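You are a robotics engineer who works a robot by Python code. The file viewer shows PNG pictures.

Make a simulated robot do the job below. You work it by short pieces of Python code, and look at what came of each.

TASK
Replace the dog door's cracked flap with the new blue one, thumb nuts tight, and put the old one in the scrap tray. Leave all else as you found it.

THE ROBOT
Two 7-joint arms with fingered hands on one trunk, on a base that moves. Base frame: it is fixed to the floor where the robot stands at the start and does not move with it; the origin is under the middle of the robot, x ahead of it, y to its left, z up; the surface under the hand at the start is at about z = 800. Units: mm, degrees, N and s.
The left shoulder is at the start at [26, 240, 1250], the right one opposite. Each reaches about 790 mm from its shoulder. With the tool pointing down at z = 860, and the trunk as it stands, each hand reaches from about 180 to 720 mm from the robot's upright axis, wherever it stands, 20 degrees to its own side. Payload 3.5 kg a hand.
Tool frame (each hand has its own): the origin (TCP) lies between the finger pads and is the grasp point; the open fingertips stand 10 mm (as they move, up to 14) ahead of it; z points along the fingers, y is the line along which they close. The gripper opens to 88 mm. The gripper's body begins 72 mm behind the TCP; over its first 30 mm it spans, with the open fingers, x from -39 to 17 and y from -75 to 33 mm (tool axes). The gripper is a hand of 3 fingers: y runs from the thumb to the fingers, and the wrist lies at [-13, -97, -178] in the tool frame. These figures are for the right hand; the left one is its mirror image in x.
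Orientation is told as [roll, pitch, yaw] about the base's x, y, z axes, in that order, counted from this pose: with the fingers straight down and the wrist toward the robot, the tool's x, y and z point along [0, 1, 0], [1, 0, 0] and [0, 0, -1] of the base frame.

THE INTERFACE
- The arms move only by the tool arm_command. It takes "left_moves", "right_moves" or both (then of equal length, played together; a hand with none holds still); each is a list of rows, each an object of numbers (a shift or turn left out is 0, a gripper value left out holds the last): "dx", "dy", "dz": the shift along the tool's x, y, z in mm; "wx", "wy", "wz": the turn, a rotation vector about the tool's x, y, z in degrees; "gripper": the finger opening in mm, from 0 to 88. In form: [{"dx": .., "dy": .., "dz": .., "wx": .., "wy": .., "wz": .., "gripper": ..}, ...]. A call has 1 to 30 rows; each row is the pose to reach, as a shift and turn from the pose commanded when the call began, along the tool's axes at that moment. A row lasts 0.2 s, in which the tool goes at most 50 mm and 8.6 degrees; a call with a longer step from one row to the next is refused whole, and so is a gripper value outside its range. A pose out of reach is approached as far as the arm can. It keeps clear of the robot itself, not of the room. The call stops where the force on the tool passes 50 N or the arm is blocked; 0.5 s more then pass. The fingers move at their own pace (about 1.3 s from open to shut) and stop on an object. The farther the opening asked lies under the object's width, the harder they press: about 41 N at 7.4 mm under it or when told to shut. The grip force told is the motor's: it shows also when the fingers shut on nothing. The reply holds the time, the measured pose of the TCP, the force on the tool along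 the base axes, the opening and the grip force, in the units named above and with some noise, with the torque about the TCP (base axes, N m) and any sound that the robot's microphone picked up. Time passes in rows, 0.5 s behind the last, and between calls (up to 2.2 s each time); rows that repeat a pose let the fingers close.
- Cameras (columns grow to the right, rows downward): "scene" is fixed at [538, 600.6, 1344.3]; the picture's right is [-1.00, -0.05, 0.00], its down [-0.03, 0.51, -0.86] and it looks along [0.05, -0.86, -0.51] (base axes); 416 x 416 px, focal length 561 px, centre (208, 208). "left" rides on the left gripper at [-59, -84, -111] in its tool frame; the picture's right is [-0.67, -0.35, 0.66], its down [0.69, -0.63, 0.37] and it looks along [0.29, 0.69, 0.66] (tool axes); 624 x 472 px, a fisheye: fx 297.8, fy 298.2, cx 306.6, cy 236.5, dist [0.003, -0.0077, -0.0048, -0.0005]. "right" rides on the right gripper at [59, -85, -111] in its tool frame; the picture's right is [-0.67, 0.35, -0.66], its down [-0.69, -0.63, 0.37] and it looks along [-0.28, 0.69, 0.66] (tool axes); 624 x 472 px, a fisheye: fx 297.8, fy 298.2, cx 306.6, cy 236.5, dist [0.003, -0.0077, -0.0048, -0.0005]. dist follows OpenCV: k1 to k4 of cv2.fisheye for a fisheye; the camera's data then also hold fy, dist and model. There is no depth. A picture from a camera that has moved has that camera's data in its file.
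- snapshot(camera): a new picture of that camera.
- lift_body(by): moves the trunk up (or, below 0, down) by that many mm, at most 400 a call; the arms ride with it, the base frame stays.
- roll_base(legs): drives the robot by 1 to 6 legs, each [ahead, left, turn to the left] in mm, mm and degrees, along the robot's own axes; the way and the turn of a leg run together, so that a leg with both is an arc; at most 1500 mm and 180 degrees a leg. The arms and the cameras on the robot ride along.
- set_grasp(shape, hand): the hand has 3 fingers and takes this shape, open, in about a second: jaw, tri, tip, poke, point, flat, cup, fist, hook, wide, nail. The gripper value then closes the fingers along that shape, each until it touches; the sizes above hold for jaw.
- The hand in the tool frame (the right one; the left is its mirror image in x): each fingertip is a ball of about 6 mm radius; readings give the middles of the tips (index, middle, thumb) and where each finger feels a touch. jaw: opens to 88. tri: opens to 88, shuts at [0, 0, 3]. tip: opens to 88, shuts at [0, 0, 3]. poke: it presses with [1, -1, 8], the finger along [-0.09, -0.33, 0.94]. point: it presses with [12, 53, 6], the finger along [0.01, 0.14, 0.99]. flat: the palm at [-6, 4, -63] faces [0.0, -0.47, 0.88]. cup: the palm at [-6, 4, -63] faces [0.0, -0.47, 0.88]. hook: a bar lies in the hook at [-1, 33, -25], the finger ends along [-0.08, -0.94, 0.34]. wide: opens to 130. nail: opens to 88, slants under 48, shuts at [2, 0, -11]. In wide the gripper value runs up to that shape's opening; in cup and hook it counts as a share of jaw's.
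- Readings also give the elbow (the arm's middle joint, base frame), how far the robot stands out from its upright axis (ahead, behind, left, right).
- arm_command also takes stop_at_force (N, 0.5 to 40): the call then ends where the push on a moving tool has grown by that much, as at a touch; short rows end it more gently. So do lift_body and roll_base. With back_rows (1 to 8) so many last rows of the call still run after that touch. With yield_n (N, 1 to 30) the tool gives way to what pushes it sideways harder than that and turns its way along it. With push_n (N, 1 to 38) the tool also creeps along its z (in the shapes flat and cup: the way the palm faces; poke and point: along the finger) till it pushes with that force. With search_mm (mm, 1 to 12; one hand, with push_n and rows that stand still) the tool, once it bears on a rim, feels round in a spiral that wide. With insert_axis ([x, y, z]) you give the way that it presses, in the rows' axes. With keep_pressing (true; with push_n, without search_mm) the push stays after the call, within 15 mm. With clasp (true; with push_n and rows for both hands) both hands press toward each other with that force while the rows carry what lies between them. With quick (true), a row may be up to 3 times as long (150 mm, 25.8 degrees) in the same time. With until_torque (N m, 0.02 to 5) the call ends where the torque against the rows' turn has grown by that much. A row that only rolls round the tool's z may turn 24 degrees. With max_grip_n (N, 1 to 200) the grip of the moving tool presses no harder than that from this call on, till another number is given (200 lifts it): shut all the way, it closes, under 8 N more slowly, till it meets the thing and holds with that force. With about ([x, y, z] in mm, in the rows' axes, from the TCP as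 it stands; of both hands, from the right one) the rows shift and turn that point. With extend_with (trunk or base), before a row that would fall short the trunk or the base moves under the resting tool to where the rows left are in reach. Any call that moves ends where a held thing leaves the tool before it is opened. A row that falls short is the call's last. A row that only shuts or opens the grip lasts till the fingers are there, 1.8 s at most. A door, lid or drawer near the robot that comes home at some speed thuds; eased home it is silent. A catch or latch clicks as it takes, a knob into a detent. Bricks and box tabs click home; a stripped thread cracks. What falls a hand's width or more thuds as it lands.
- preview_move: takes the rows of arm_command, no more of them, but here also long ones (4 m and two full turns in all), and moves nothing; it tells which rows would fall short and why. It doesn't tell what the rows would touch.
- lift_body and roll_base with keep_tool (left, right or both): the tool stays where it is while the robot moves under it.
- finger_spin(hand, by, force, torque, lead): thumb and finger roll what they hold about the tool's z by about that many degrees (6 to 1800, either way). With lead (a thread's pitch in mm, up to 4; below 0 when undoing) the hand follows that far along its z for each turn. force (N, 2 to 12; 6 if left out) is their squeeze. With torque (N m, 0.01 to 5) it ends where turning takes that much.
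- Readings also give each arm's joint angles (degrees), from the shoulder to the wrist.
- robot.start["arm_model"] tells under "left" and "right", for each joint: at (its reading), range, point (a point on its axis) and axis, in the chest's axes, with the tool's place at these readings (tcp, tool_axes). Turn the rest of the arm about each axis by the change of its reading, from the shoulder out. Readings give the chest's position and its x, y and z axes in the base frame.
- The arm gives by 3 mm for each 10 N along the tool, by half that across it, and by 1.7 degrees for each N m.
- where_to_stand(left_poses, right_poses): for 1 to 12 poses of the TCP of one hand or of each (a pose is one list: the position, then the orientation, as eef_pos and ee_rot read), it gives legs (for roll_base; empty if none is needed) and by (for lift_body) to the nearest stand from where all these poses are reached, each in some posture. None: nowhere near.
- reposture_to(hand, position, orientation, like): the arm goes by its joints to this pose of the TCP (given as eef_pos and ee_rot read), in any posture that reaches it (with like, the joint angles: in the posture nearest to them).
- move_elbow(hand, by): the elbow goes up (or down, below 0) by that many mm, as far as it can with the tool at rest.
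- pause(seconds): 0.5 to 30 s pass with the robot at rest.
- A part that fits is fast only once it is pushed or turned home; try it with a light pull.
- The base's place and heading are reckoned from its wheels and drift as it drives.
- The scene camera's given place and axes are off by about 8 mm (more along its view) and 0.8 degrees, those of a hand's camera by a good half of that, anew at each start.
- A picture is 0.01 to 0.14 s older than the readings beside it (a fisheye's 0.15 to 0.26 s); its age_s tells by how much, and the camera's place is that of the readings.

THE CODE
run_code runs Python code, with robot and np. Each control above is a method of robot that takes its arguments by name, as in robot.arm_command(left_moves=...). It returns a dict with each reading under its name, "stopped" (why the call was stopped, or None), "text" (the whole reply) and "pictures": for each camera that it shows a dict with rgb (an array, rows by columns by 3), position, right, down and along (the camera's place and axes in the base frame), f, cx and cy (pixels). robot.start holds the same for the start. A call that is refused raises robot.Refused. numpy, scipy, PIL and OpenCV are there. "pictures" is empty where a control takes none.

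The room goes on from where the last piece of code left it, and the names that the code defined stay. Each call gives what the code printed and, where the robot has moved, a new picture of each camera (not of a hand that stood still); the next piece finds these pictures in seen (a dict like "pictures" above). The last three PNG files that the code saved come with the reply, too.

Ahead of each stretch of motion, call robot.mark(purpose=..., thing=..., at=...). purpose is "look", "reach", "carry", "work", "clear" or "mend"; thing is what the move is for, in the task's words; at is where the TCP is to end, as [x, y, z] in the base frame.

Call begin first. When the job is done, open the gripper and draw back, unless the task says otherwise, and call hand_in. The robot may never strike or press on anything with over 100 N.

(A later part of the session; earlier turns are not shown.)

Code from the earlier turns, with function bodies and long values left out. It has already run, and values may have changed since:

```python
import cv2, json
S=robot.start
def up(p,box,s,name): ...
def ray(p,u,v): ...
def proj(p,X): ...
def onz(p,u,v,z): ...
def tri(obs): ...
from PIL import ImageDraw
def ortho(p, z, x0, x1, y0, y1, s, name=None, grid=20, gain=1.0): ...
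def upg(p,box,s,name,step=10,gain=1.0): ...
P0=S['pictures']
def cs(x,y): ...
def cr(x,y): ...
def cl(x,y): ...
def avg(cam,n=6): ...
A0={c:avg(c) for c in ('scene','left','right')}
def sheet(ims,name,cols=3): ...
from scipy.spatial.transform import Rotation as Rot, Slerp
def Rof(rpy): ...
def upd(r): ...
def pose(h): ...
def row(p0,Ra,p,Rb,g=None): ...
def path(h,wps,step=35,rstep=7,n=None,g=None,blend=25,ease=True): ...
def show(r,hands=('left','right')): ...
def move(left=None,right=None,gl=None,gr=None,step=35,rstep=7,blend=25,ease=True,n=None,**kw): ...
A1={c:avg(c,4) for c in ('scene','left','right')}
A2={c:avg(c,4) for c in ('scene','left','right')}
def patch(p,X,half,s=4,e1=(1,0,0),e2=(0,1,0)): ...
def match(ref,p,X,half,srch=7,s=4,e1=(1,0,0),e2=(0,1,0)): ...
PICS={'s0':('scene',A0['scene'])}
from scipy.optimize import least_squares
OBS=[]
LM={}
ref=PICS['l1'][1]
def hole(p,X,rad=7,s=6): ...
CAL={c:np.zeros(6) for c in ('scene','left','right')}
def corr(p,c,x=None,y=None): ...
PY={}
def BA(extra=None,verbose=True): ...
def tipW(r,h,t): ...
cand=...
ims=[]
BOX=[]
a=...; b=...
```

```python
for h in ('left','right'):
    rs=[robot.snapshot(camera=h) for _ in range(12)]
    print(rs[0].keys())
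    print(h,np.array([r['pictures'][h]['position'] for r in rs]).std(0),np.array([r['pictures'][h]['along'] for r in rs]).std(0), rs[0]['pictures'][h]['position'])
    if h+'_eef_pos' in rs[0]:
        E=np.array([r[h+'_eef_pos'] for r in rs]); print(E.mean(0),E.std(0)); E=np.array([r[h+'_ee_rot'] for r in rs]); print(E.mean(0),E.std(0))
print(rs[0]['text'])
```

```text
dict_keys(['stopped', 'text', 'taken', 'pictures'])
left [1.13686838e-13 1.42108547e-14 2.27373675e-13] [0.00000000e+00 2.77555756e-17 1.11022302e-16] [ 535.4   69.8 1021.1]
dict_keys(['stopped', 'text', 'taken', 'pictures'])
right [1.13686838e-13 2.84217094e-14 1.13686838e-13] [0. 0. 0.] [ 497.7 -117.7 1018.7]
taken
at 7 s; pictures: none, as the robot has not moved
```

```python
MT={'left':np.array([-59,-84,-111.]),'right':np.array([59,-85,-111.])}
for h in ('left','right'):
    print(h,'start',P0[h]['position'],A0[h]['position'],P0[h]['along'],A0[h]['along'])
    print(' 1',A1['r']['pictures'].get(h,{}).get('position'),A1[h]['position'],A1['r'][h+'_eef_pos'],A1[h]['position']-Rof(A1['r'][h+'_ee_rot'])@MT[h])
    print(' 2',seen[h]['position'] if h in seen else None,A2[h]['position'],A2['r'][h+'_eef_pos'],A2[h]['position']-Rof(A2['r'][h+'_ee_rot'])@MT[h])
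print(A2['r']['text'])
for h in ('left','right'):
  for k in range(3):
    print(robot.preview_move(**{h+'_moves':[dict(dx=0)]})['text'])
```

```text
left start [ 301.2   62.8 1067.9] [ 301.2   62.8 1067.9] [ 0.6922  0.2881 -0.6618] [ 0.6922  0.2881 -0.6618]
 1 None [ 536.1   69.9 1118.1] [637.6, 57.4, 1006.7] [ 638.0196678    59.09025811 1006.95356148]
 2 [ 535.4   69.8 1021.1] [ 535.4   69.8 1021.1] [636.6, 59.5, 908.3] [637.59308017  59.00826379 910.20314344]
right start [ 290.3 -159.2 1081.7] [ 290.3 -159.2 1081.7] [ 0.6937 -0.2854 -0.6614] [ 0.6937 -0.2854 -0.6614]
 1 None [ 500.1 -118.7 1116.4] [600.8, -146.1, 1004.8] [ 599.8036284  -147.17831578 1005.60662468]
 2 [ 497.7 -117.7 1018.7] [ 497.7 -117.7 1018.7] [598.3, -145.2, 908.3] [ 597.90150387 -146.16475762  908.35320034]
time_s: 6.9
left_eef_pos: [636.6, 59.5, 908.3]
left_ee_rot: [0.1, 0.0, -41.2]
left_ft_force: [-0.5, 1.3, -0.2]
left_wrist_torque: [-0.02, 0.0, -0.01]
left_opening: 48.1
left_gripper_force: 0.1
left_shape: tip
left_fingertips: [[-0.1, 30.0, 2.7], [7.3, -2.7, -39.9], [-0.1, -32.8, 2.2]]
left_joint angles: [61.5, 17.1, -19.9, 70.0, 67.9, -90.7, 18.1]
left_elbow: [327.6, 260.2, 999.3]
right_eef_pos: [598.3, -145.2, 908.3]
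right_ee_rot: [-0.2, -0.3, 18.9]
right_ft_force: [-0.1, -0.1, -0.2]
right_wrist_torque: [0.03, -0.01, 0.03]
right_opening: 49.1
right_gripper_force: 0.1
right_shape: tip
right_fingertips: [[-0.5, 30.1, 3.1], [-6.6, -3.3, -38.5], [-0.3, -32.3, 3.3]]
right_joint angles: [47.4, 19.2, -10.7, 92.7, 58.4, -106.2, 42.0]
right_elbow: [281.3, -297.3, 945.4]
trunk travel left (down, up): [-225.0, 229.0]
robot x, y, heading: [-1.5, -0.6, 0.1]
stands out: [675.0, 241.0, 336.0, 365.0]
chest position: [14.2, -0.4, 1151.3]
chest axes: [[0.9902, 0.0, -0.1395], [0.0, 1.0, 0.0002], [0.1395, -0.0002, 0.9902]]
every row is in reach
left fingertips at the last pose, as now bent (base frame): [[660.0, 40.0, 904.0], [641.0, 68.0, 947.0], [614.0, 81.0, 905.0]]
every row is in reach
left fingertips at the last pose, as now bent (base frame): [[660.0, 40.0, 904.0], [641.0, 68.0, 947.0], [614.0, 81.0, 905.0]]
every row is in reach
left fingertips at the last pose, as now bent (base frame): [[660.0, 40.0, 904.0], [641.0, 68.0, 947.0], [614.0, 81.0, 905.0]]
every row is in reach
right fingertips at the last pose, as now bent (base frame): [[628.0, -136.0, 903.0], [598.0, -154.0, 945.0], [569.0, -156.0, 903.0]]
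every row is in reach
right fingertips at the last pose, as now bent (base frame): [[628.0, -136.0, 903.0], [598.0, -154.0, 945.0], [569.0, -156.0, 903.0]]
every row is in reach
right fingertips at the last pose, as now bent (base frame): [[628.0, -136.0, 903.0], [598.0, -154.0, 945.0], [569.0, -156.0, 903.0]]
at 7 s; pictures: scene
```

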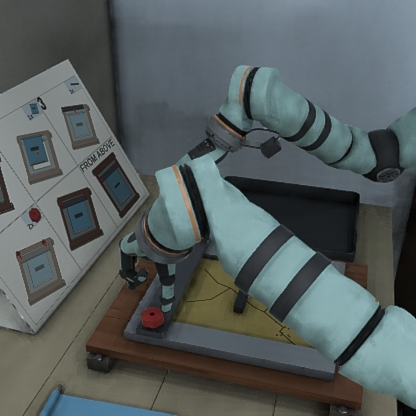

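```python
PICS.pop('s1');PICS.pop('s2')
FIX=[] # (pic, world point, u, v, sigma px)
def BA(extra=None,verbose=True,only=None):
    names=[n for n in LM if sum(o[1]==n for o in OBS)>=2]; pk=list(PICS); cams=['scene','left','right']
    def unpack(z):
        return {c:z[6*i:6*i+6] for i,c in enumerate(cams)},{k:z[18+6*i:24+6*i] for i,k in enumerate(pk)},{n:z[18+6*len(pk)+3*i:21+6*len(pk)+3*i] for i,n in enumerate(names)}
    by={k:[(n,u,v) for kk,n,u,v in OBS if kk==k and n in names] for k in pk}
    def res(z):
        C,Y,X=unpack(z); Q={k:corr(PICS[k][1],PICS[k][0],C[PICS[k][0]],Y[k]) for k in pk}
        r=[((proj(Q[k],np.array([X[n] for n,_,_ in by[k]]))-np.array([(u,v) for _,u,v in by[k]]))/0.4).ravel() for k in pk if by[k]]
        r+=[C['scene']/np.array([5,5,10,.5,.5,.5]),C['left']/np.array([2.5,2.5,3.5,.3,.3,.3]),C['right']/np.array([2.5,2.5,3.5,.3,.3,.3])]
        r+=[Y[k]/np.array([.8,.8,.8,.1,.1,.1]) for k in pk]
        r+=[(proj(Q[k],W)-(u,v))/s for k,W,u,v,s in FIX]
        if extra: r+=extra(C,Q,X)
        return np.concatenate(r)
    z0=np.concatenate([CAL[c] for c in cams]+[PY.get(k,np.zeros(6)) for k in pk]+[LM[n] for n in names])
    o=least_squares(res,z0,loss='soft_l1',f_scale=2)
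    C,Y,X=unpack(o.x); CAL.update(C); PY.update(Y); LM.update(X)
    sd=np.sqrt(np.diag(np.linalg.inv(o.jac.T@o.jac))); _,_,SX=unpack(sd)
    if verbose:
        n=2*len([1 for q in OBS if q[1] in X]); print('rms px',np.sqrt(np.mean(o.fun[:n]**2))*.4)
        for c in cams: print(c,C[c].round(2))
        for n in names:
            if only is None or n in only: print(n,X[n].round(1),SX[n].round(1))
    return o
o=BA(only=['nL','nR','cA','cJ'])
def nomtip(A,h,t):
    p=A[h]; Rm=Rof(A['r'][h+'_ee_rot']); return p['position']+Rm@(np.array(A['r'][h+'_fingertips'][t])-MT[h])
for h in ('left','right'): print(h,proj(A2[h],nomtip(A2,h,0)),proj(A2[h],nomtip(A2,h,2)),proj(corr(A2[h],h),nomtip(A2,h,0)))
```

```text
rms px 0.2523182495945917
scene [ 3.5  -3.77  0.54  0.24 -0.13 -0.7 ]
left [ 0.7  -1.34 -1.04  0.1   0.24 -0.12]
right [-1.78 -0.3   0.49 -0.36 -0.04  0.21]
cA [489.6  -0.  835.7] [1.4 1.4 2.4]
cJ [540.8 158.2 800.6] [1.7 1.8 2.5]
nL [634.9  54.2 870.2] [1.7 1.5 2.3]
nR [ 593.6 -148.4  870.3] [1.6 1.4 2.4]
left [298.68358759 253.86582193] [344.30501341 346.40134177] [296.23170309 256.56577809]
right [315.66889608 253.8284783 ] [269.92781209 344.79585405] [319.0310422  252.48497553]
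at 7 s; pictures: none, as the robot has not moved
```

```python
robot.mark(purpose='reach',thing='thumb nuts',at=[636,55,866])
r=move(left=[([636,55,866],[0,0,-41])],right=[([594.7,-148.6,866],[0,0,19])],step=15,stop_at_force=8)
A3={c:avg(c,4) for c in ('scene','left','right')}; A3['r']=r
ims=[]
for h,n in (('left','nL'),('right','nR')):
    u,v=proj(A3[h],LM[n]); u=int(u);v=int(v)
    ims.append(upg(A3[h],(u-70,v-70,u+70,v+70),6,None,10,1.6))
sheet(ims,'a.png',2)
upg(A3['scene'],(110,200,230,350),7,'b.png',10,1.5)
```

```text
t 9.0 stopped: None
  left [638.0, 55.0, 864.5] [-0.1, 0.1, -41.2] F [-0.1, 0.7, -0.6] T [0.0, 0.03, 0.02] open 48.1 grip 0.0
  right [595.9, -149.5, 863.5] [0.1, 0.4, 18.9] F [-0.2, -0.1, -0.4] T [0.01, 0.0, 0.02] open 49.1 grip 0.0
  | left joints allow a turn about the tool's z of: [40.0, -100.0]
  | right joints allow a turn about the tool's z of: [130.0, -90.0]
at 9 s; pictures: scene, right, left, a.png, b.png
```

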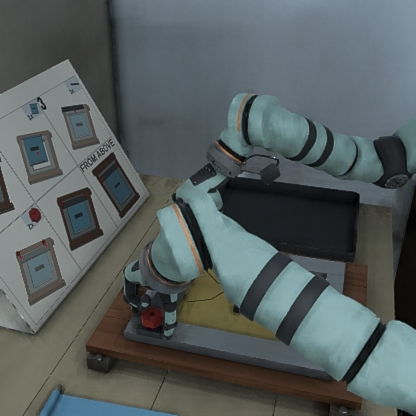

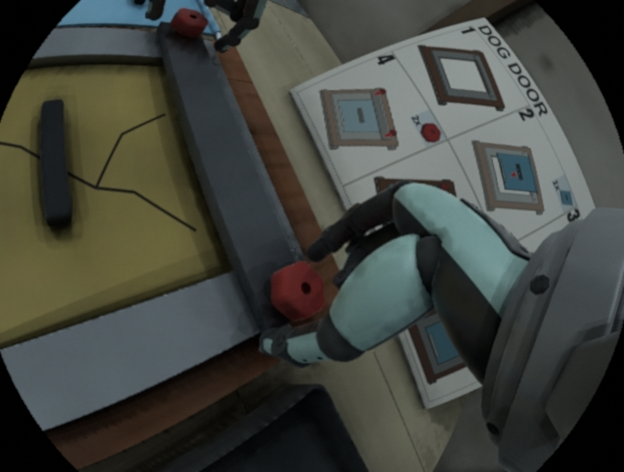

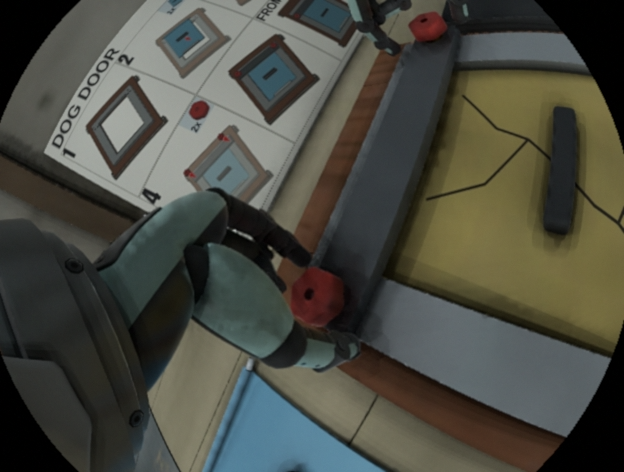

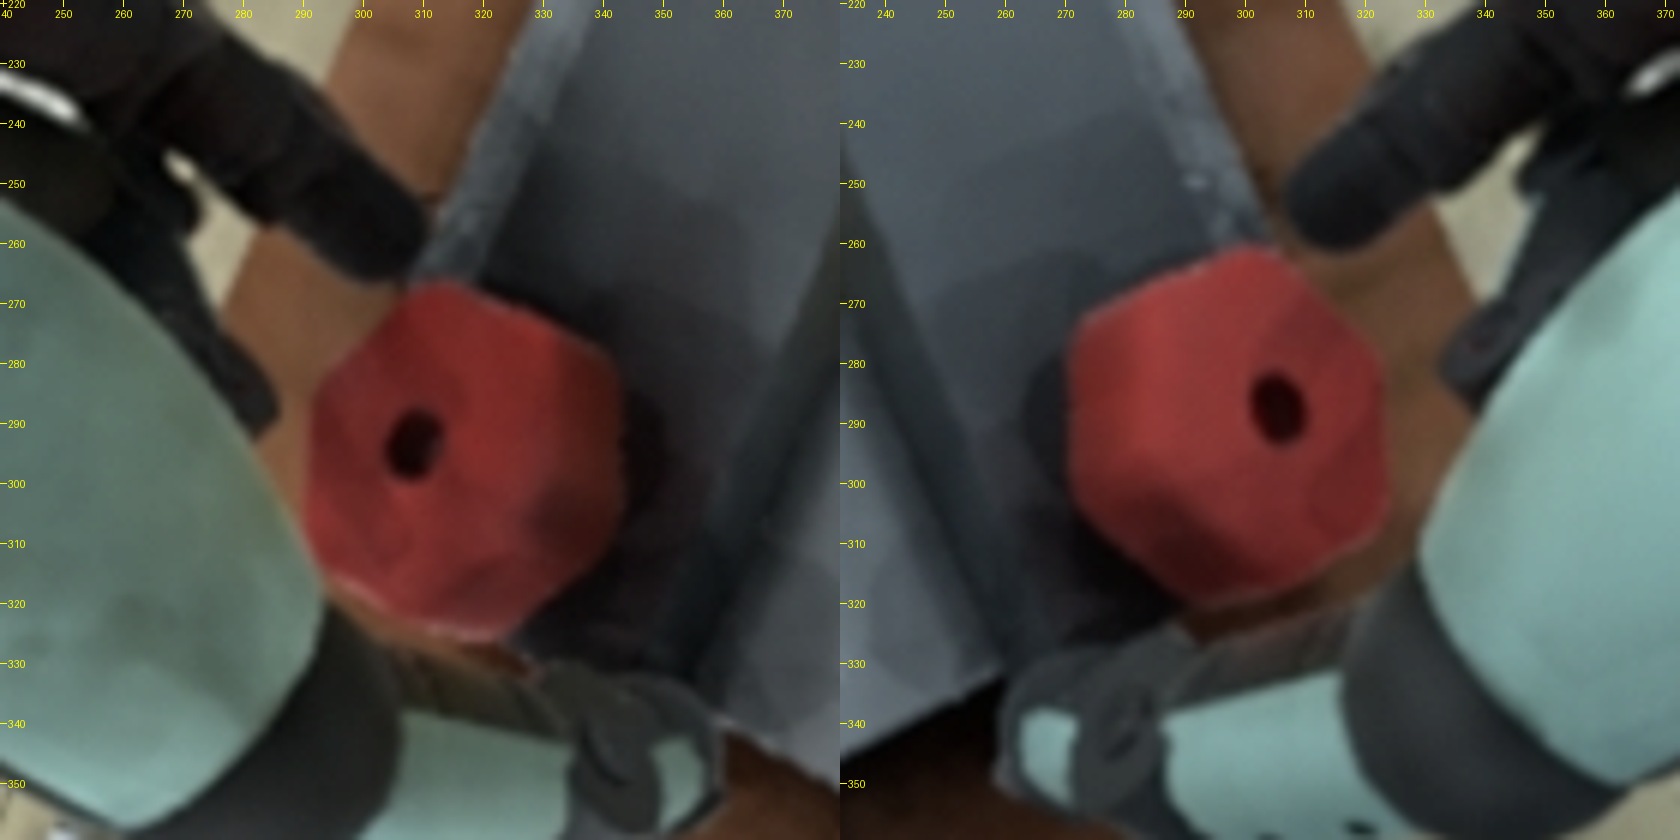

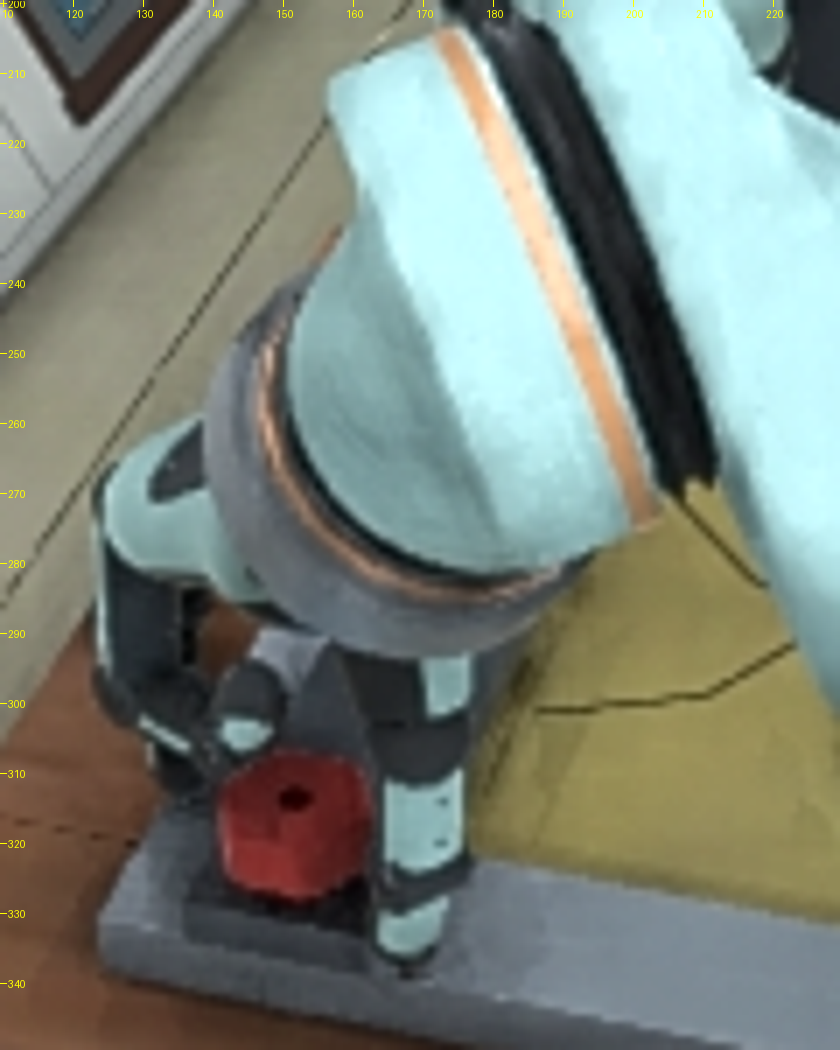

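```python
def Q(k): return corr(PICS[k][1],PICS[k][0],None,PY.get(k,np.zeros(6)))
def addpic(k,c,p,lms=('cA','cB','cC','cD','cE','cF','cG','cH','cI'),holes=('nL','nR')):
    PICS[k]=(c,p); q=corr(p,c); refq=Q('l1'); got=[]
    for n in lms:
        m=match(refq,q,LM[n],7 if n in('cB','cE','cF') else 9,srch=5)
        if m and m[1]>0.88: OBS.append((k,n,*m[0])); got.append(n)
    for n in holes:
        m=hole(q,LM[n],6)
        if m: m=hole(q,m[1],5.5); OBS.append((k,n,*m[0])); got.append((n,m[0].round(1)))
    print(k,got)
addpic('l3','left',A3['left']); addpic('r3','right',A3['right'])
o=BA(only=['nL','nR','cA','cJ'])
def toolpose_from_cam(k):
    c,p=PICS[k]; y=PY[k]
    Mt={'left':np.array([[-0.67,-0.35,0.66],[0.69,-0.63,0.37],[0.29,0.69,0.66]]).T}
    M=np.array([p['right'],p['down'],p['along']]).T
    Rt=Rot.from_rotvec(y[3:],degrees=True).as_matrix()@M@CM[c].T
    return np.array(p['position'])+y[:3]-Rt@MT[c],Rt
CM={}
for h in ('left','right'):
    Ms=[Rof(A['r'][h+'_ee_rot']).T@np.array([A[h]['right'],A[h]['down'],A[h]['along']]).T for A in (A0,A1,A2,A3)]
    U,_,Vt=np.linalg.svd(np.mean(Ms,0)); CM[h]=U@Vt
    print(h,np.mean([Rof(A['r'][h+'_ee_rot']).T@(A[h]['position']-np.array(A['r'][h+'_eef_pos'])) for A in (A0,A1,A2,A3)],0))
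for k,n in (('l3','nL'),('r3','nR')):
    P,Rt=toolpose_from_cam(k); print(k,P.round(1),'nut in tool',(Rt.T@(LM[n]-P)).round(1))
    c,p=PICS[k]; uv=[o_[2:] for o_ in OBS if o_[0]==k and o_[1]==n][0]
    for nm,pp in (('nominal',p),('cal',corr(p,c))):
        Rt=np.array([p['right'],p['down'],p['along']]).T@CM[c].T; P=p['position']-Rt@MT[c]
        print('  ',nm,[(Rt.T@(onz(pp,*uv,z)-P)).round(1) for z in (867,870)])
```

```text
l3 ['cB', 'cD', 'cE', 'cF', 'cG', ('nL', array([308.5, 293.6])), ('nR', array([422.9,  18.9]))]
r3 ['cB', 'cD', 'cE', 'cF', 'cG', ('nL', array([191.4,   8.7])), ('nR', array([305.8, 287.7]))]
rms px 0.5003382829205898
scene [ 3.9  -4.22 -2.81  0.12 -0.24 -0.6 ]
left [ 0.56 -0.84 -0.87  0.04  0.17 -0.06]
right [-1.52  0.14  0.83 -0.43 -0.04  0.25]
cA [4.906e+02 4.000e-01 8.335e+02] [1.4 1.3 2.3]
cJ [542.1 159.7 798.2] [1.6 1.7 2.4]
nL [636.3  54.9 868.8] [1.6 1.5 2.2]
nR [ 595.1 -149.   868.3] [1.5 1.3 2.3]
left [ -59.15926707  -84.04136822 -111.4892102 ]
right [  58.82410665  -84.82470227 -111.53174144]
l3 [637.3  53.7 864.6] nut in tool [ 0.2 -1.5 -4.1]
   nominal [array([ 1.7, -0.8, -3.6]), array([ 0. , -3.2, -6.6])]
   cal [array([ 0.3, -1. , -3.6]), array([-1.4, -3.3, -6.6])]
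r3 [ 596.1 -149.2  864.8] nut in tool [ 0.5 -0.9 -3.5]
   nominal [array([-0.9,  2.1, -3. ]), array([ 0.7, -0.3, -5.9])]
   cal [array([ 0.3, -0.5, -2.9]), array([ 2. , -2.8, -5.9])]
at 9 s; pictures: none, as the robot has not moved
```

```python
robot.mark(purpose='work',thing='left thumb nut',at=[637,54,866])
r=upd(robot.finger_spin(hand='left',by=-360,force=10,lead=-1.5)); print(r['text'])
A4={c:avg(c,3) for c in ('scene','left','right')}; A4['r']=r
def cmp(As,name,items):
    ims=[upg(A[c],box,s,None,10,1.6) for A in As for c,box,s in items]; sheet(ims,name,len(items))
IT=[('left',(260,245,370,355),5),('right',(160,0,225,65),8),('scene',(125,285,185,345),9)]
cmp([A3,A4],'a.png',IT)
```

```text
time_s: 74.4
left_eef_pos: [635.1, 56.2, 866.2]
left_ee_rot: [0.2, 0.4, 18.1]
left_ft_force: [0.0, 0.1, 0.5]
left_mean force: [-0.01, -0.42, -0.27]
left_wrist_torque: [0.01, 0.01, -0.03]
left_opening: 35.7
left_gripper_force: 0.0
left_shape: tip
left_fingertips: [[0.2, 23.1, 4.1], [7.3, -2.7, -39.9], [1.2, -25.1, 2.7]]
left_joint angles: [57.1, -3.3, -10.5, 67.9, 18.0, -104.6, 76.1]
left_elbow: [299.3, 170.5, 967.7]
right_eef_pos: [595.7, -149.6, 863.4]
right_ee_rot: [0.1, 0.4, 18.9]
right_ft_force: [0.7, 0.2, 0.0]
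right_mean force: [-0.12, 0.14, -0.02]
right_wrist_torque: [0.01, -0.02, 0.01]
right_opening: 49.1
right_gripper_force: 0.0
right_shape: tip
right_fingertips: [[-0.5, 30.1, 3.1], [-6.6, -3.3, -38.5], [-0.3, -32.3, 3.3]]
right_joint angles: [43.7, 19.1, -12.5, 90.4, 54.4, -98.6, 37.8]
right_elbow: [268.0, -302.5, 931.6]
trunk travel left (down, up): [-227.0, 228.0]
robot x, y, heading: [-1.5, -0.6, 0.1]
stands out: [680.0, 241.0, 310.0, 370.0]
chest position: [15.9, -0.5, 1150.2]
chest axes: [[0.99, 0.0001, -0.1413], [0.0, 1.0, 0.0006], [0.1413, -0.0006, 0.99]]
fingers rolled: -360.0
strokes: 7
at 74 s; pictures: scene, left, a.png
```

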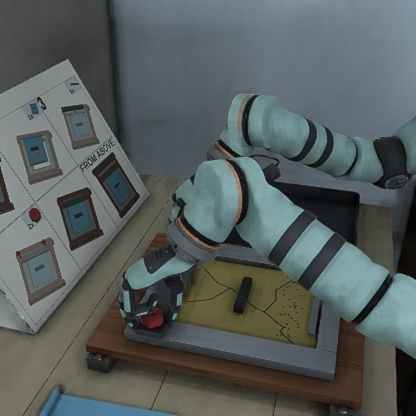

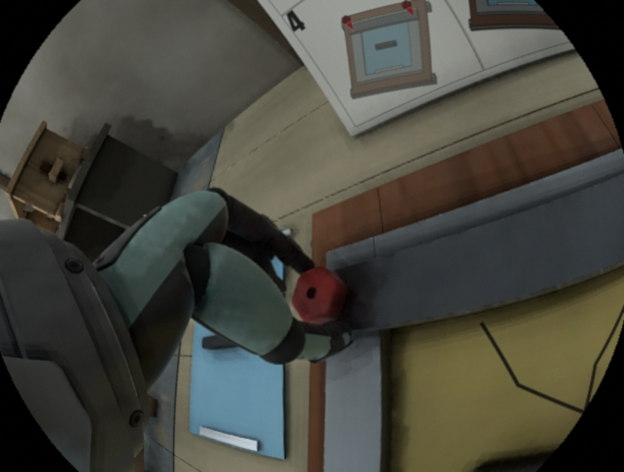

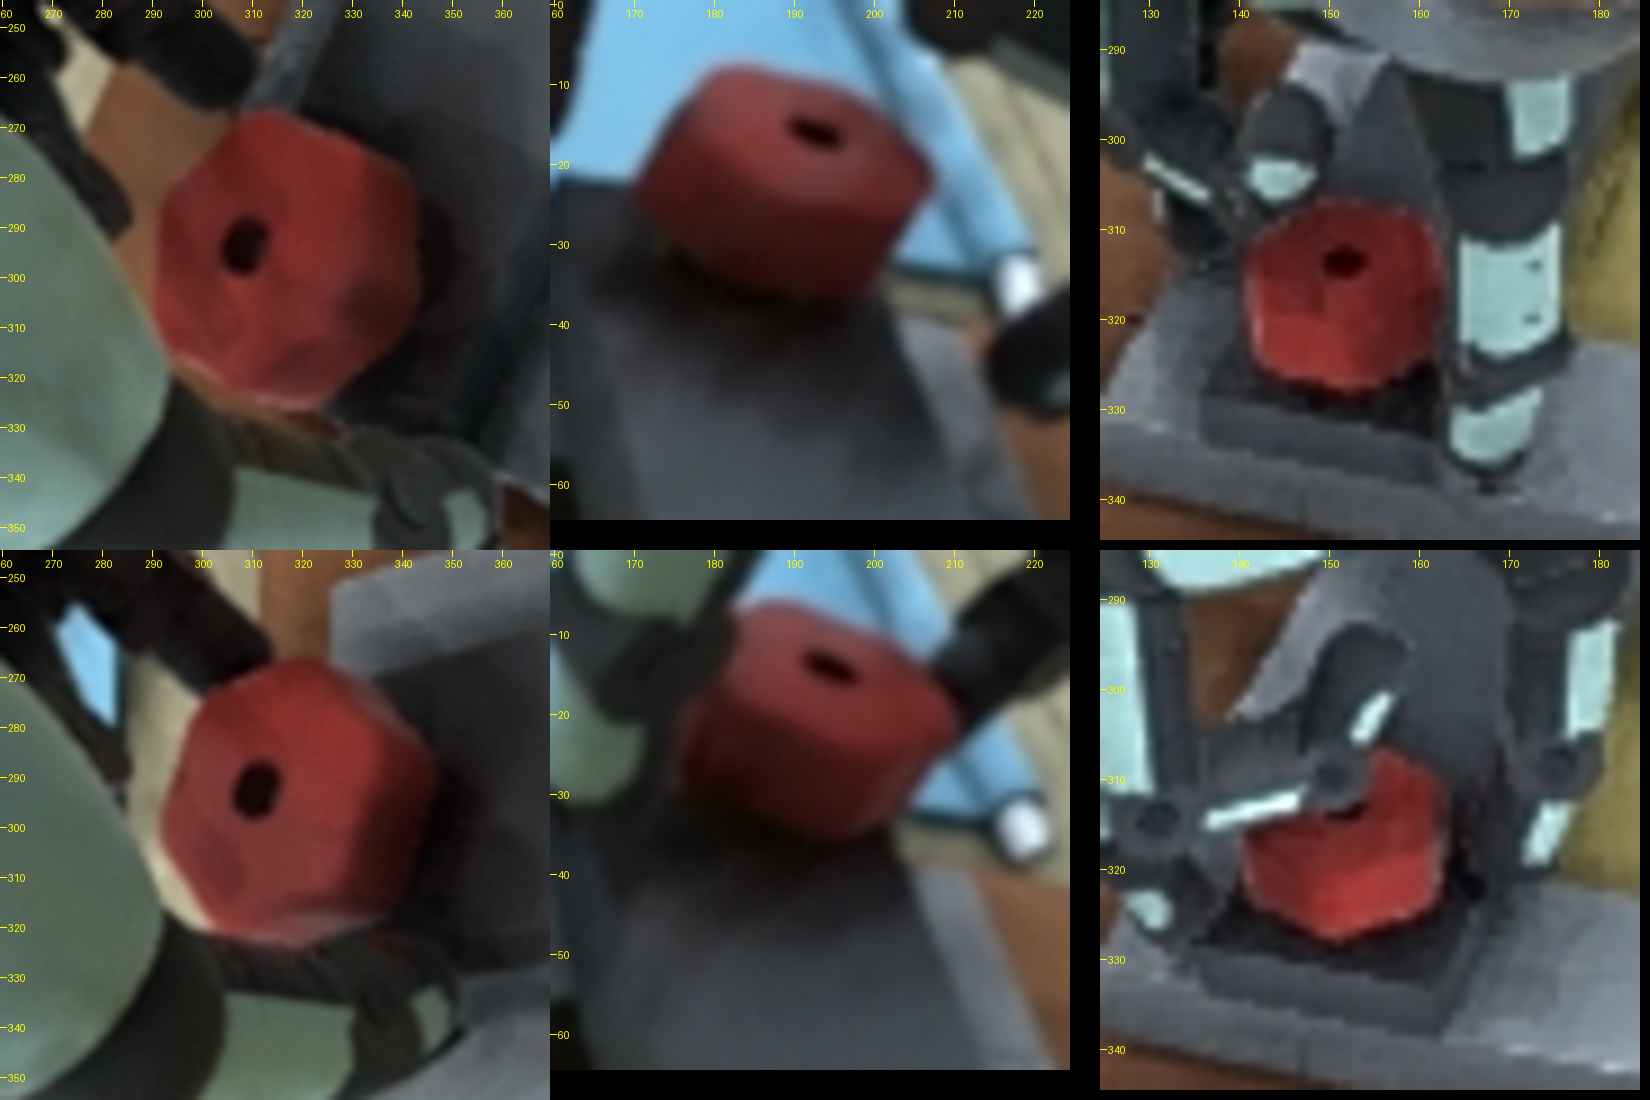

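```python
import time
def darkc(p,u,v,rad=5):
    f=p['rgb'].astype(np.float32); red=f[...,0]
    for _ in range(3):
        ys,xs=np.mgrid[int(v)-rad-1:int(v)+rad+2,int(u)-rad-1:int(u)+rad+2]; I=red[ys,xs]; m=np.hypot(xs-u,ys-v)<=rad
        bg=np.percentile(I[m],75); w=np.clip(((bg-I)/(bg-I[m].min())-0.35)/0.3,0,1)*m
        u=(xs*w).sum()/w.sum(); v=(ys*w).sum()/w.sum()
    return u,v
def zonaxis(p,u,v,xy):
    d=ray(p,u,v); o=np.array(p['position']); t=((np.array(xy)-o[:2])@d[:2])/(d[:2]@d[:2]); X=o+t*d; return X
def relock(p,c,lms=('cB','cD','cE','cF','cG'),ref='r3'):
    """refine one picture's position (translation only) on the crack marks"""
    q=corr(p,c); rq=Q(ref); ob=[]
    for n in lms:
        m=match(rq,q,LM[n],7,srch=5)
        if m and m[1]>.88: ob.append((n,m[0]))
    f=lambda y: np.concatenate([(proj(corr(p,c,None,y),LM[n])-uv)/.3 for n,uv in ob]+[y/np.array([1,1,1,.1,.1,.1])])
    y=least_squares(f,np.zeros(6)).x; return corr(p,c,None,y)
for A,uv in ((A3,(192.5,16.2)),(A4,(194.3,14.2))):
    q=relock(A['right'],'right'); u,v=darkc(q,*uv,4); print(u,v,zonaxis(q,u,v,LM['nL'][:2]),q['position'])
# replace the poor far-hole observations by these direct ones
OBS[:]=[o_ for o_ in OBS if not ((o_[0]=='r3' and o_[1]=='nL') or (o_[0]=='l3' and o_[1]=='nR'))]
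OBS.append(('r3','nL',*darkc(A3['right'],192.5,16.2,4))); OBS.append(('l3','nR',*darkc(A3['left'],424,21,4)))
print(OBS[-1])
o=BA(only=['nL','nR','cA','cJ'])
for A,uv in ((A3,(308.5,293.6)),(A4,(310.5,291.3))):
    print(darkc(A['left'],*uv,8))
upg(A3['left'],(395,0,460,60),9,'a.png',10,1.6)
```

```text
192.9810686003661 16.1841010236712 [637.02620392  54.29855694 867.35433804] [ 497.56883809 -120.02160263  974.7097976 ]
194.59307002971497 14.311476888396111 [636.91942938  54.38249816 868.29128703] [ 497.04930339 -119.9186674   973.70723451]
('l3', 'nR', np.float64(423.37528175539285), np.float64(19.88309000175755))
rms px 0.24866502951952768
scene [ 2.55 -3.29 -4.4   0.2  -0.16 -0.65]
left [ 0.25 -0.57 -1.22  0.08  0.17 -0.09]
right [-1.55  0.56  0.67 -0.28 -0.02  0.27]
cA [4.905e+02 5.000e-01 8.335e+02] [1.4 1.3 2.3]
cJ [542.1 160.  798.3] [1.6 1.7 2.4]
nL [636.9  55.1 868.3] [1.6 1.5 2.2]
nR [ 595.2 -148.9  868.4] [1.5 1.3 2.3]
(np.float64(308.37650403986595), np.float64(293.6248871008561))
(np.float64(310.8677485919519), np.float64(292.6459866836673))
at 74 s; pictures: a.png
```

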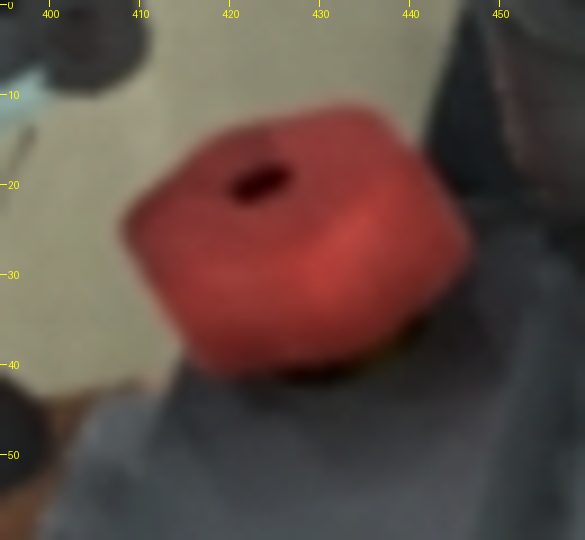

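```python
robot.mark(purpose='work',thing='left thumb nut',at=[636,55,871])
t0=time.time()
r=upd(robot.finger_spin(hand='left',by=-1800,force=8,lead=-1.0)); print(r['text'],time.time()-t0)
A5={c:avg(c,3) for c in ('scene','left','right')}; A5['r']=r
cmp([A4,A5],'a.png',IT)
```

```text
time_s: 137.6
left_eef_pos: [634.8, 56.6, 869.6]
left_ee_rot: [0.1, 0.9, 47.3]
left_ft_force: [0.2, -0.5, -0.2]
left_mean force: [-0.12, -0.02, -0.15]
left_wrist_torque: [-0.01, -0.02, 0.0]
left_opening: 32.6
left_gripper_force: 0.2
left_shape: tip
left_fingertips: [[-0.2, 22.3, 3.7], [6.7, -2.6, -40.0], [1.0, -24.7, 3.2]]
left_joint angles: [71.9, 5.9, -37.3, 52.7, 49.0, -122.0, 128.5]
left_elbow: [342.3, 181.8, 1030.4]
right_eef_pos: [595.7, -149.7, 863.4]
right_ee_rot: [0.1, 0.4, 18.9]
right_ft_force: [0.4, 0.2, 0.1]
right_mean force: [0.0, 0.04, -0.09]
right_wrist_torque: [0.01, 0.0, 0.0]
right_opening: 49.1
right_gripper_force: 0.0
right_shape: tip
right_fingertips: [[-0.5, 30.1, 3.1], [-6.6, -3.3, -38.5], [-0.3, -32.3, 3.3]]
right_joint angles: [43.7, 19.1, -12.4, 90.5, 54.5, -98.8, 37.9]
right_elbow: [268.0, -302.5, 931.6]
trunk travel left (down, up): [-226.0, 228.0]
robot x, y, heading: [-1.5, -0.6, 0.1]
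stands out: [671.0, 241.0, 306.0, 370.0]
chest position: [16.3, -0.5, 1149.7]
chest axes: [[0.9899, 0.0001, -0.142], [0.0, 1.0, 0.0007], [0.142, -0.0006, 0.9899]]
fingers rolled: -331.0
strokes: 7 60.08286905288696
at 138 s; pictures: scene, left, a.png
```

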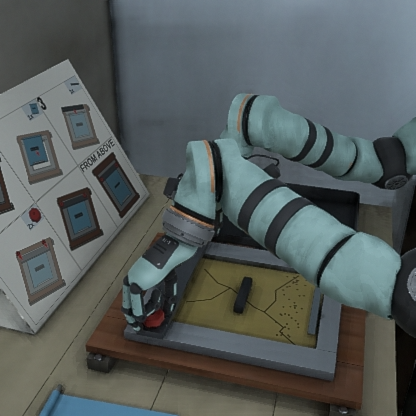

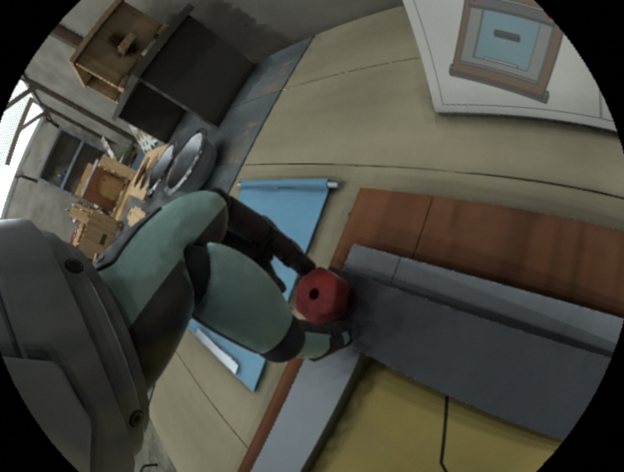

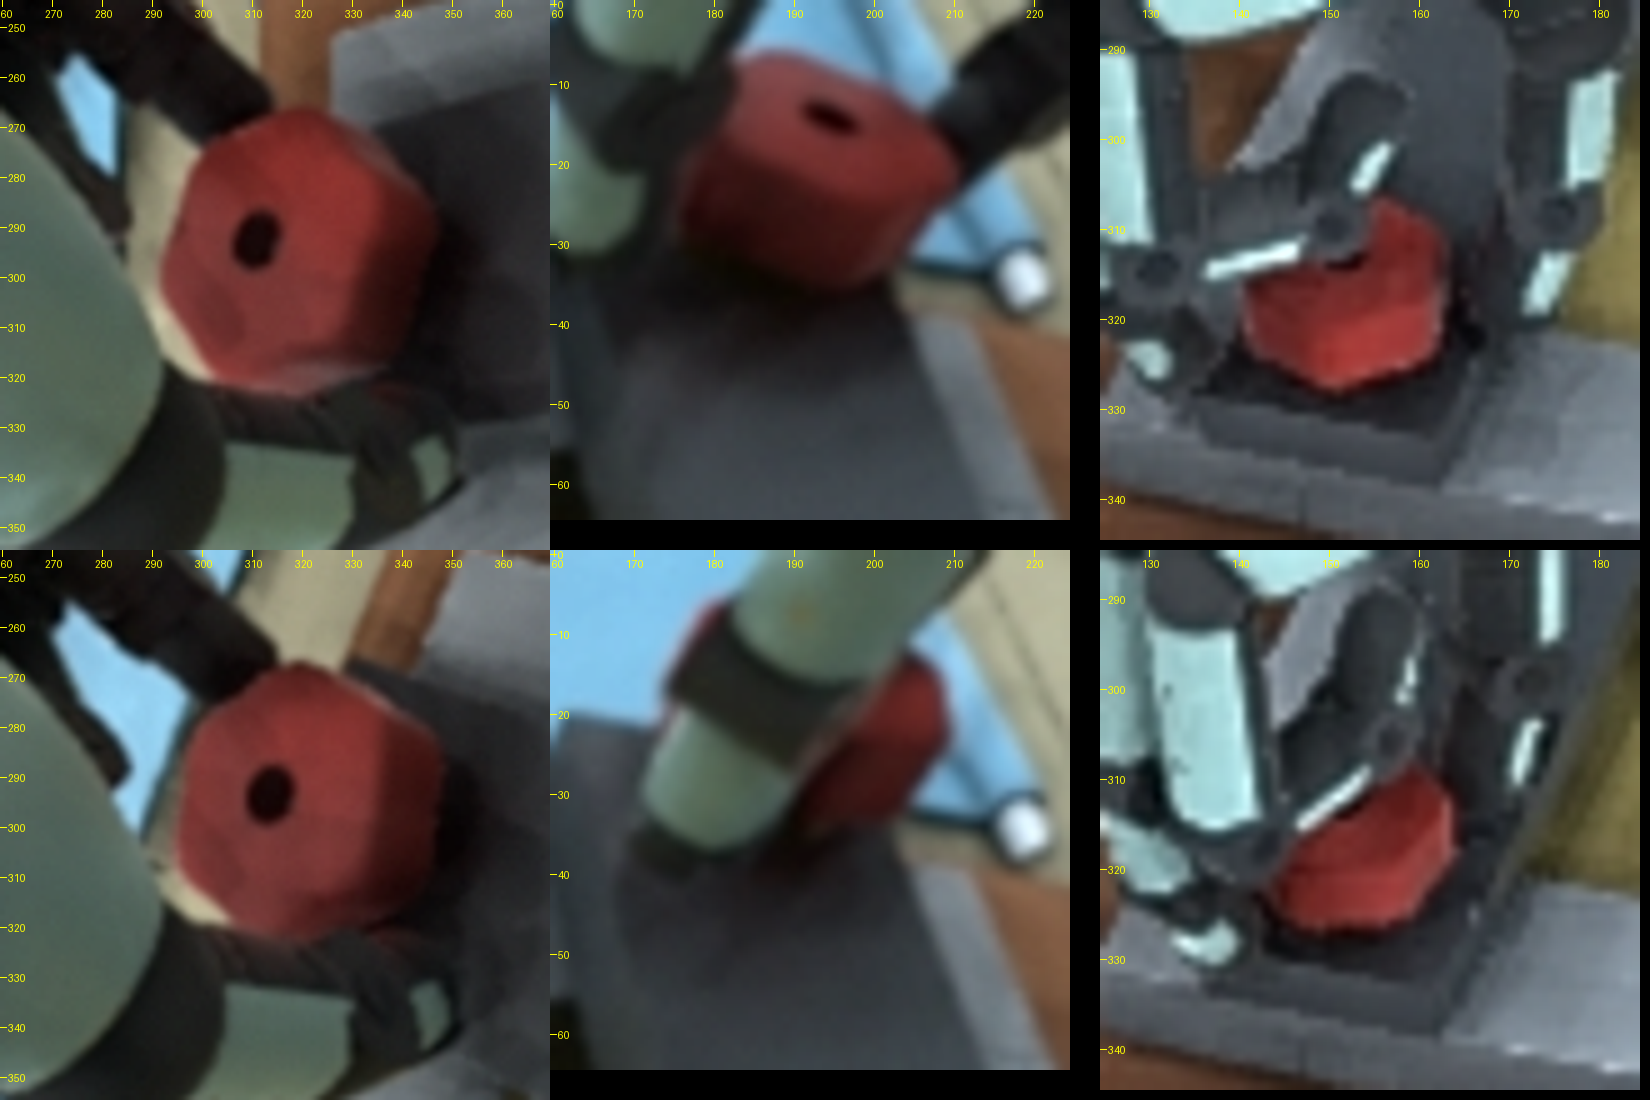

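```python
print(r['stopped'])
for A,uv in ((A3,(308.5,293.6)),(A4,(310.9,292.6)),(A5,(313.3,293.3))):
    q=corr(A['left'],'left'); u,v=darkc(q,*uv,8); X=zonaxis(q,u,v,LM['nL'][:2])
    p=A['left']; Rt=np.array([p['right'],p['down'],p['along']]).T@CM['left'].T; P=p['position']-Rt@MT['left']
    print(round(u,1),round(v,1),X.round(1),'tcp',P.round(1),A['r']['left_eef_pos'],(Rt.T@(X-P)).round(1))
ims=[ortho(corr(A['left'],'left'),z,612,662,30,80,9,None,10,1.7) for A,z in ((A3,868.3),(A4,869.3),(A5,870.3))]
sheet(ims,'a.png',3)
ims=[upg(A['scene'],(125,285,185,345),10,None,10,1.6) for A in (A0,A4,A5)]
sheet(ims,'b.png',3)
```

```text
None
308.4 293.6 [636.9  55.  868. ] tcp [638.   53.8 863.4] [638.0, 55.0, 864.5] [ 0.2 -1.7 -4.6]
310.9 292.6 [636.2  55.6 870.2] tcp [636.9  56.1 867.5] [635.1, 56.2, 866.2] [-0.3 -0.8 -2.7]
313.6 293.6 [633.7  55.5 871.9] tcp [634.   56.5 871. ] [634.8, 56.6, 869.6] [-0.5 -1.  -0.8]
at 138 s; pictures: a.png, b.png
```

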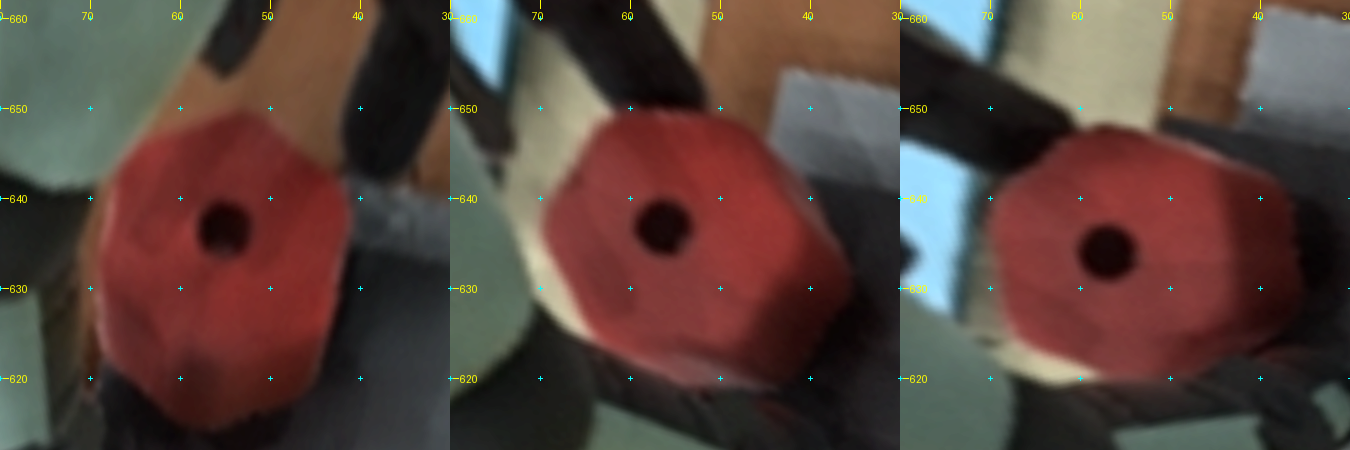

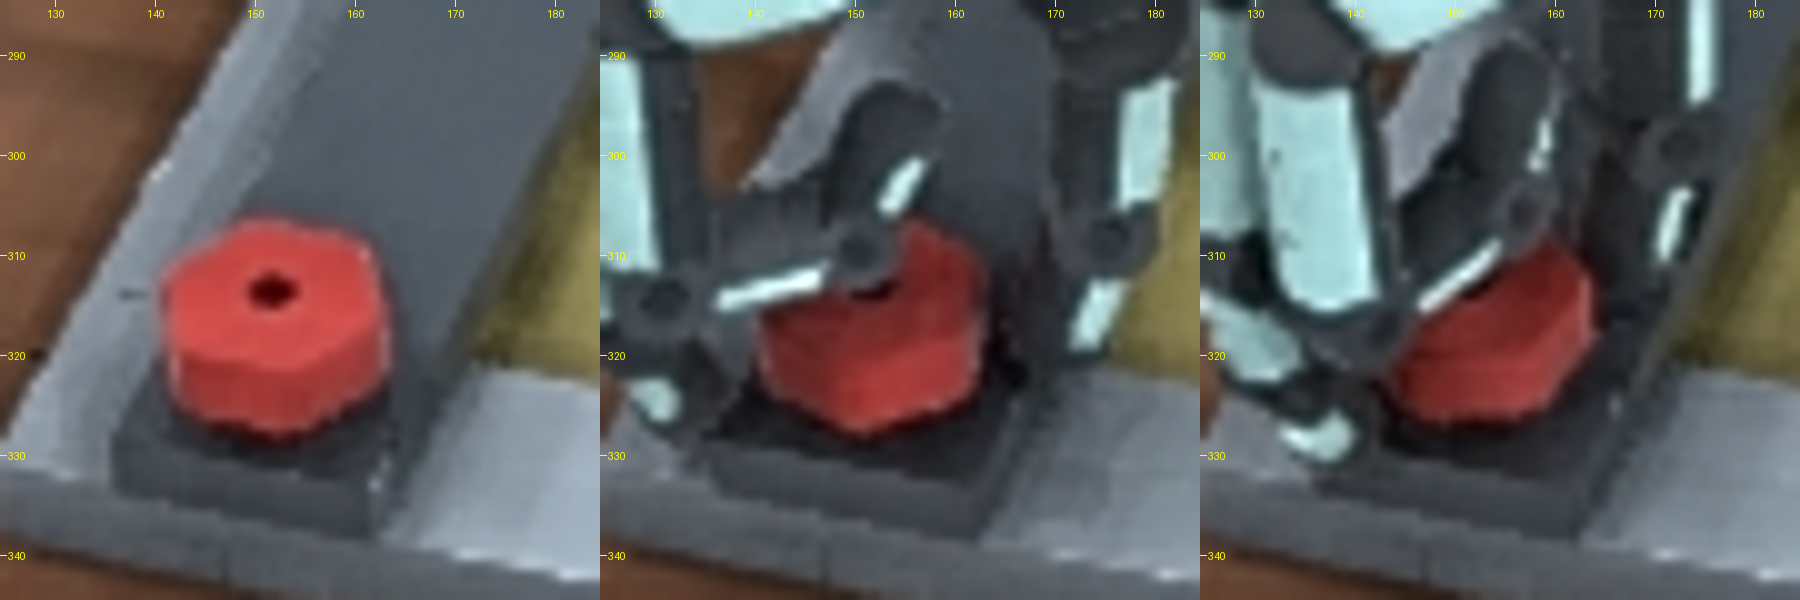

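```python
robot.mark(purpose='work',thing='left thumb nut',at=[636,55,869])
r=upd(robot.arm_command(left_moves=[dict(dz=3.0)])); show(r,['left'])
r=upd(robot.finger_spin(hand='left',by=-1800,force=8,lead=-1.0)); print(r['stopped']); print('\n'.join(l for l in r['text'].split('\n') if not l.startswith('right')))
A6={c:avg(c,3) for c in ('scene','left','right')}; A6['r']=r
cmp([A5,A6],'a.png',IT)
```

```text
t 138.2 stopped: None
  left [636.4, 56.1, 866.8] [0.1, 0.9, 47.3] F [-0.2, -0.6, 0.1] T [0.03, 0.0, -0.03] open 32.6 grip 0.0
  | left joints allow a turn about the tool's z of: [130.0, -20.0]
None
time_s: 203.1
left_eef_pos: [633.5, 58.2, 866.9]
left_ee_rot: [0.1, 1.8, 47.0]
left_ft_force: [-0.7, 0.2, -0.3]
left_mean force: [0.0, 0.01, -0.14]
left_wrist_torque: [-0.04, -0.03, -0.02]
left_opening: 32.6
left_gripper_force: 0.0
left_shape: tip
left_fingertips: [[-0.2, 22.3, 3.7], [6.9, -3.2, -39.6], [0.3, -23.0, 4.3]]
left_joint angles: [67.3, -1.6, -19.5, 52.8, 29.5, -121.0, 118.1]
left_elbow: [325.2, 162.4, 1004.8]
trunk travel left (down, up): [-226.0, 228.0]
robot x, y, heading: [-1.5, -0.6, 0.1]
stands out: [671.0, 241.0, 311.0, 370.0]
chest position: [16.3, -1.2, 1149.4]
chest axes: [[0.9898, 0.0001, -0.1422], [0.0, 1.0, 0.0007], [0.1422, -0.0007, 0.9898]]
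fingers rolled: -360.0
strokes: 6
at 203 s; pictures: scene, left, a.png
```

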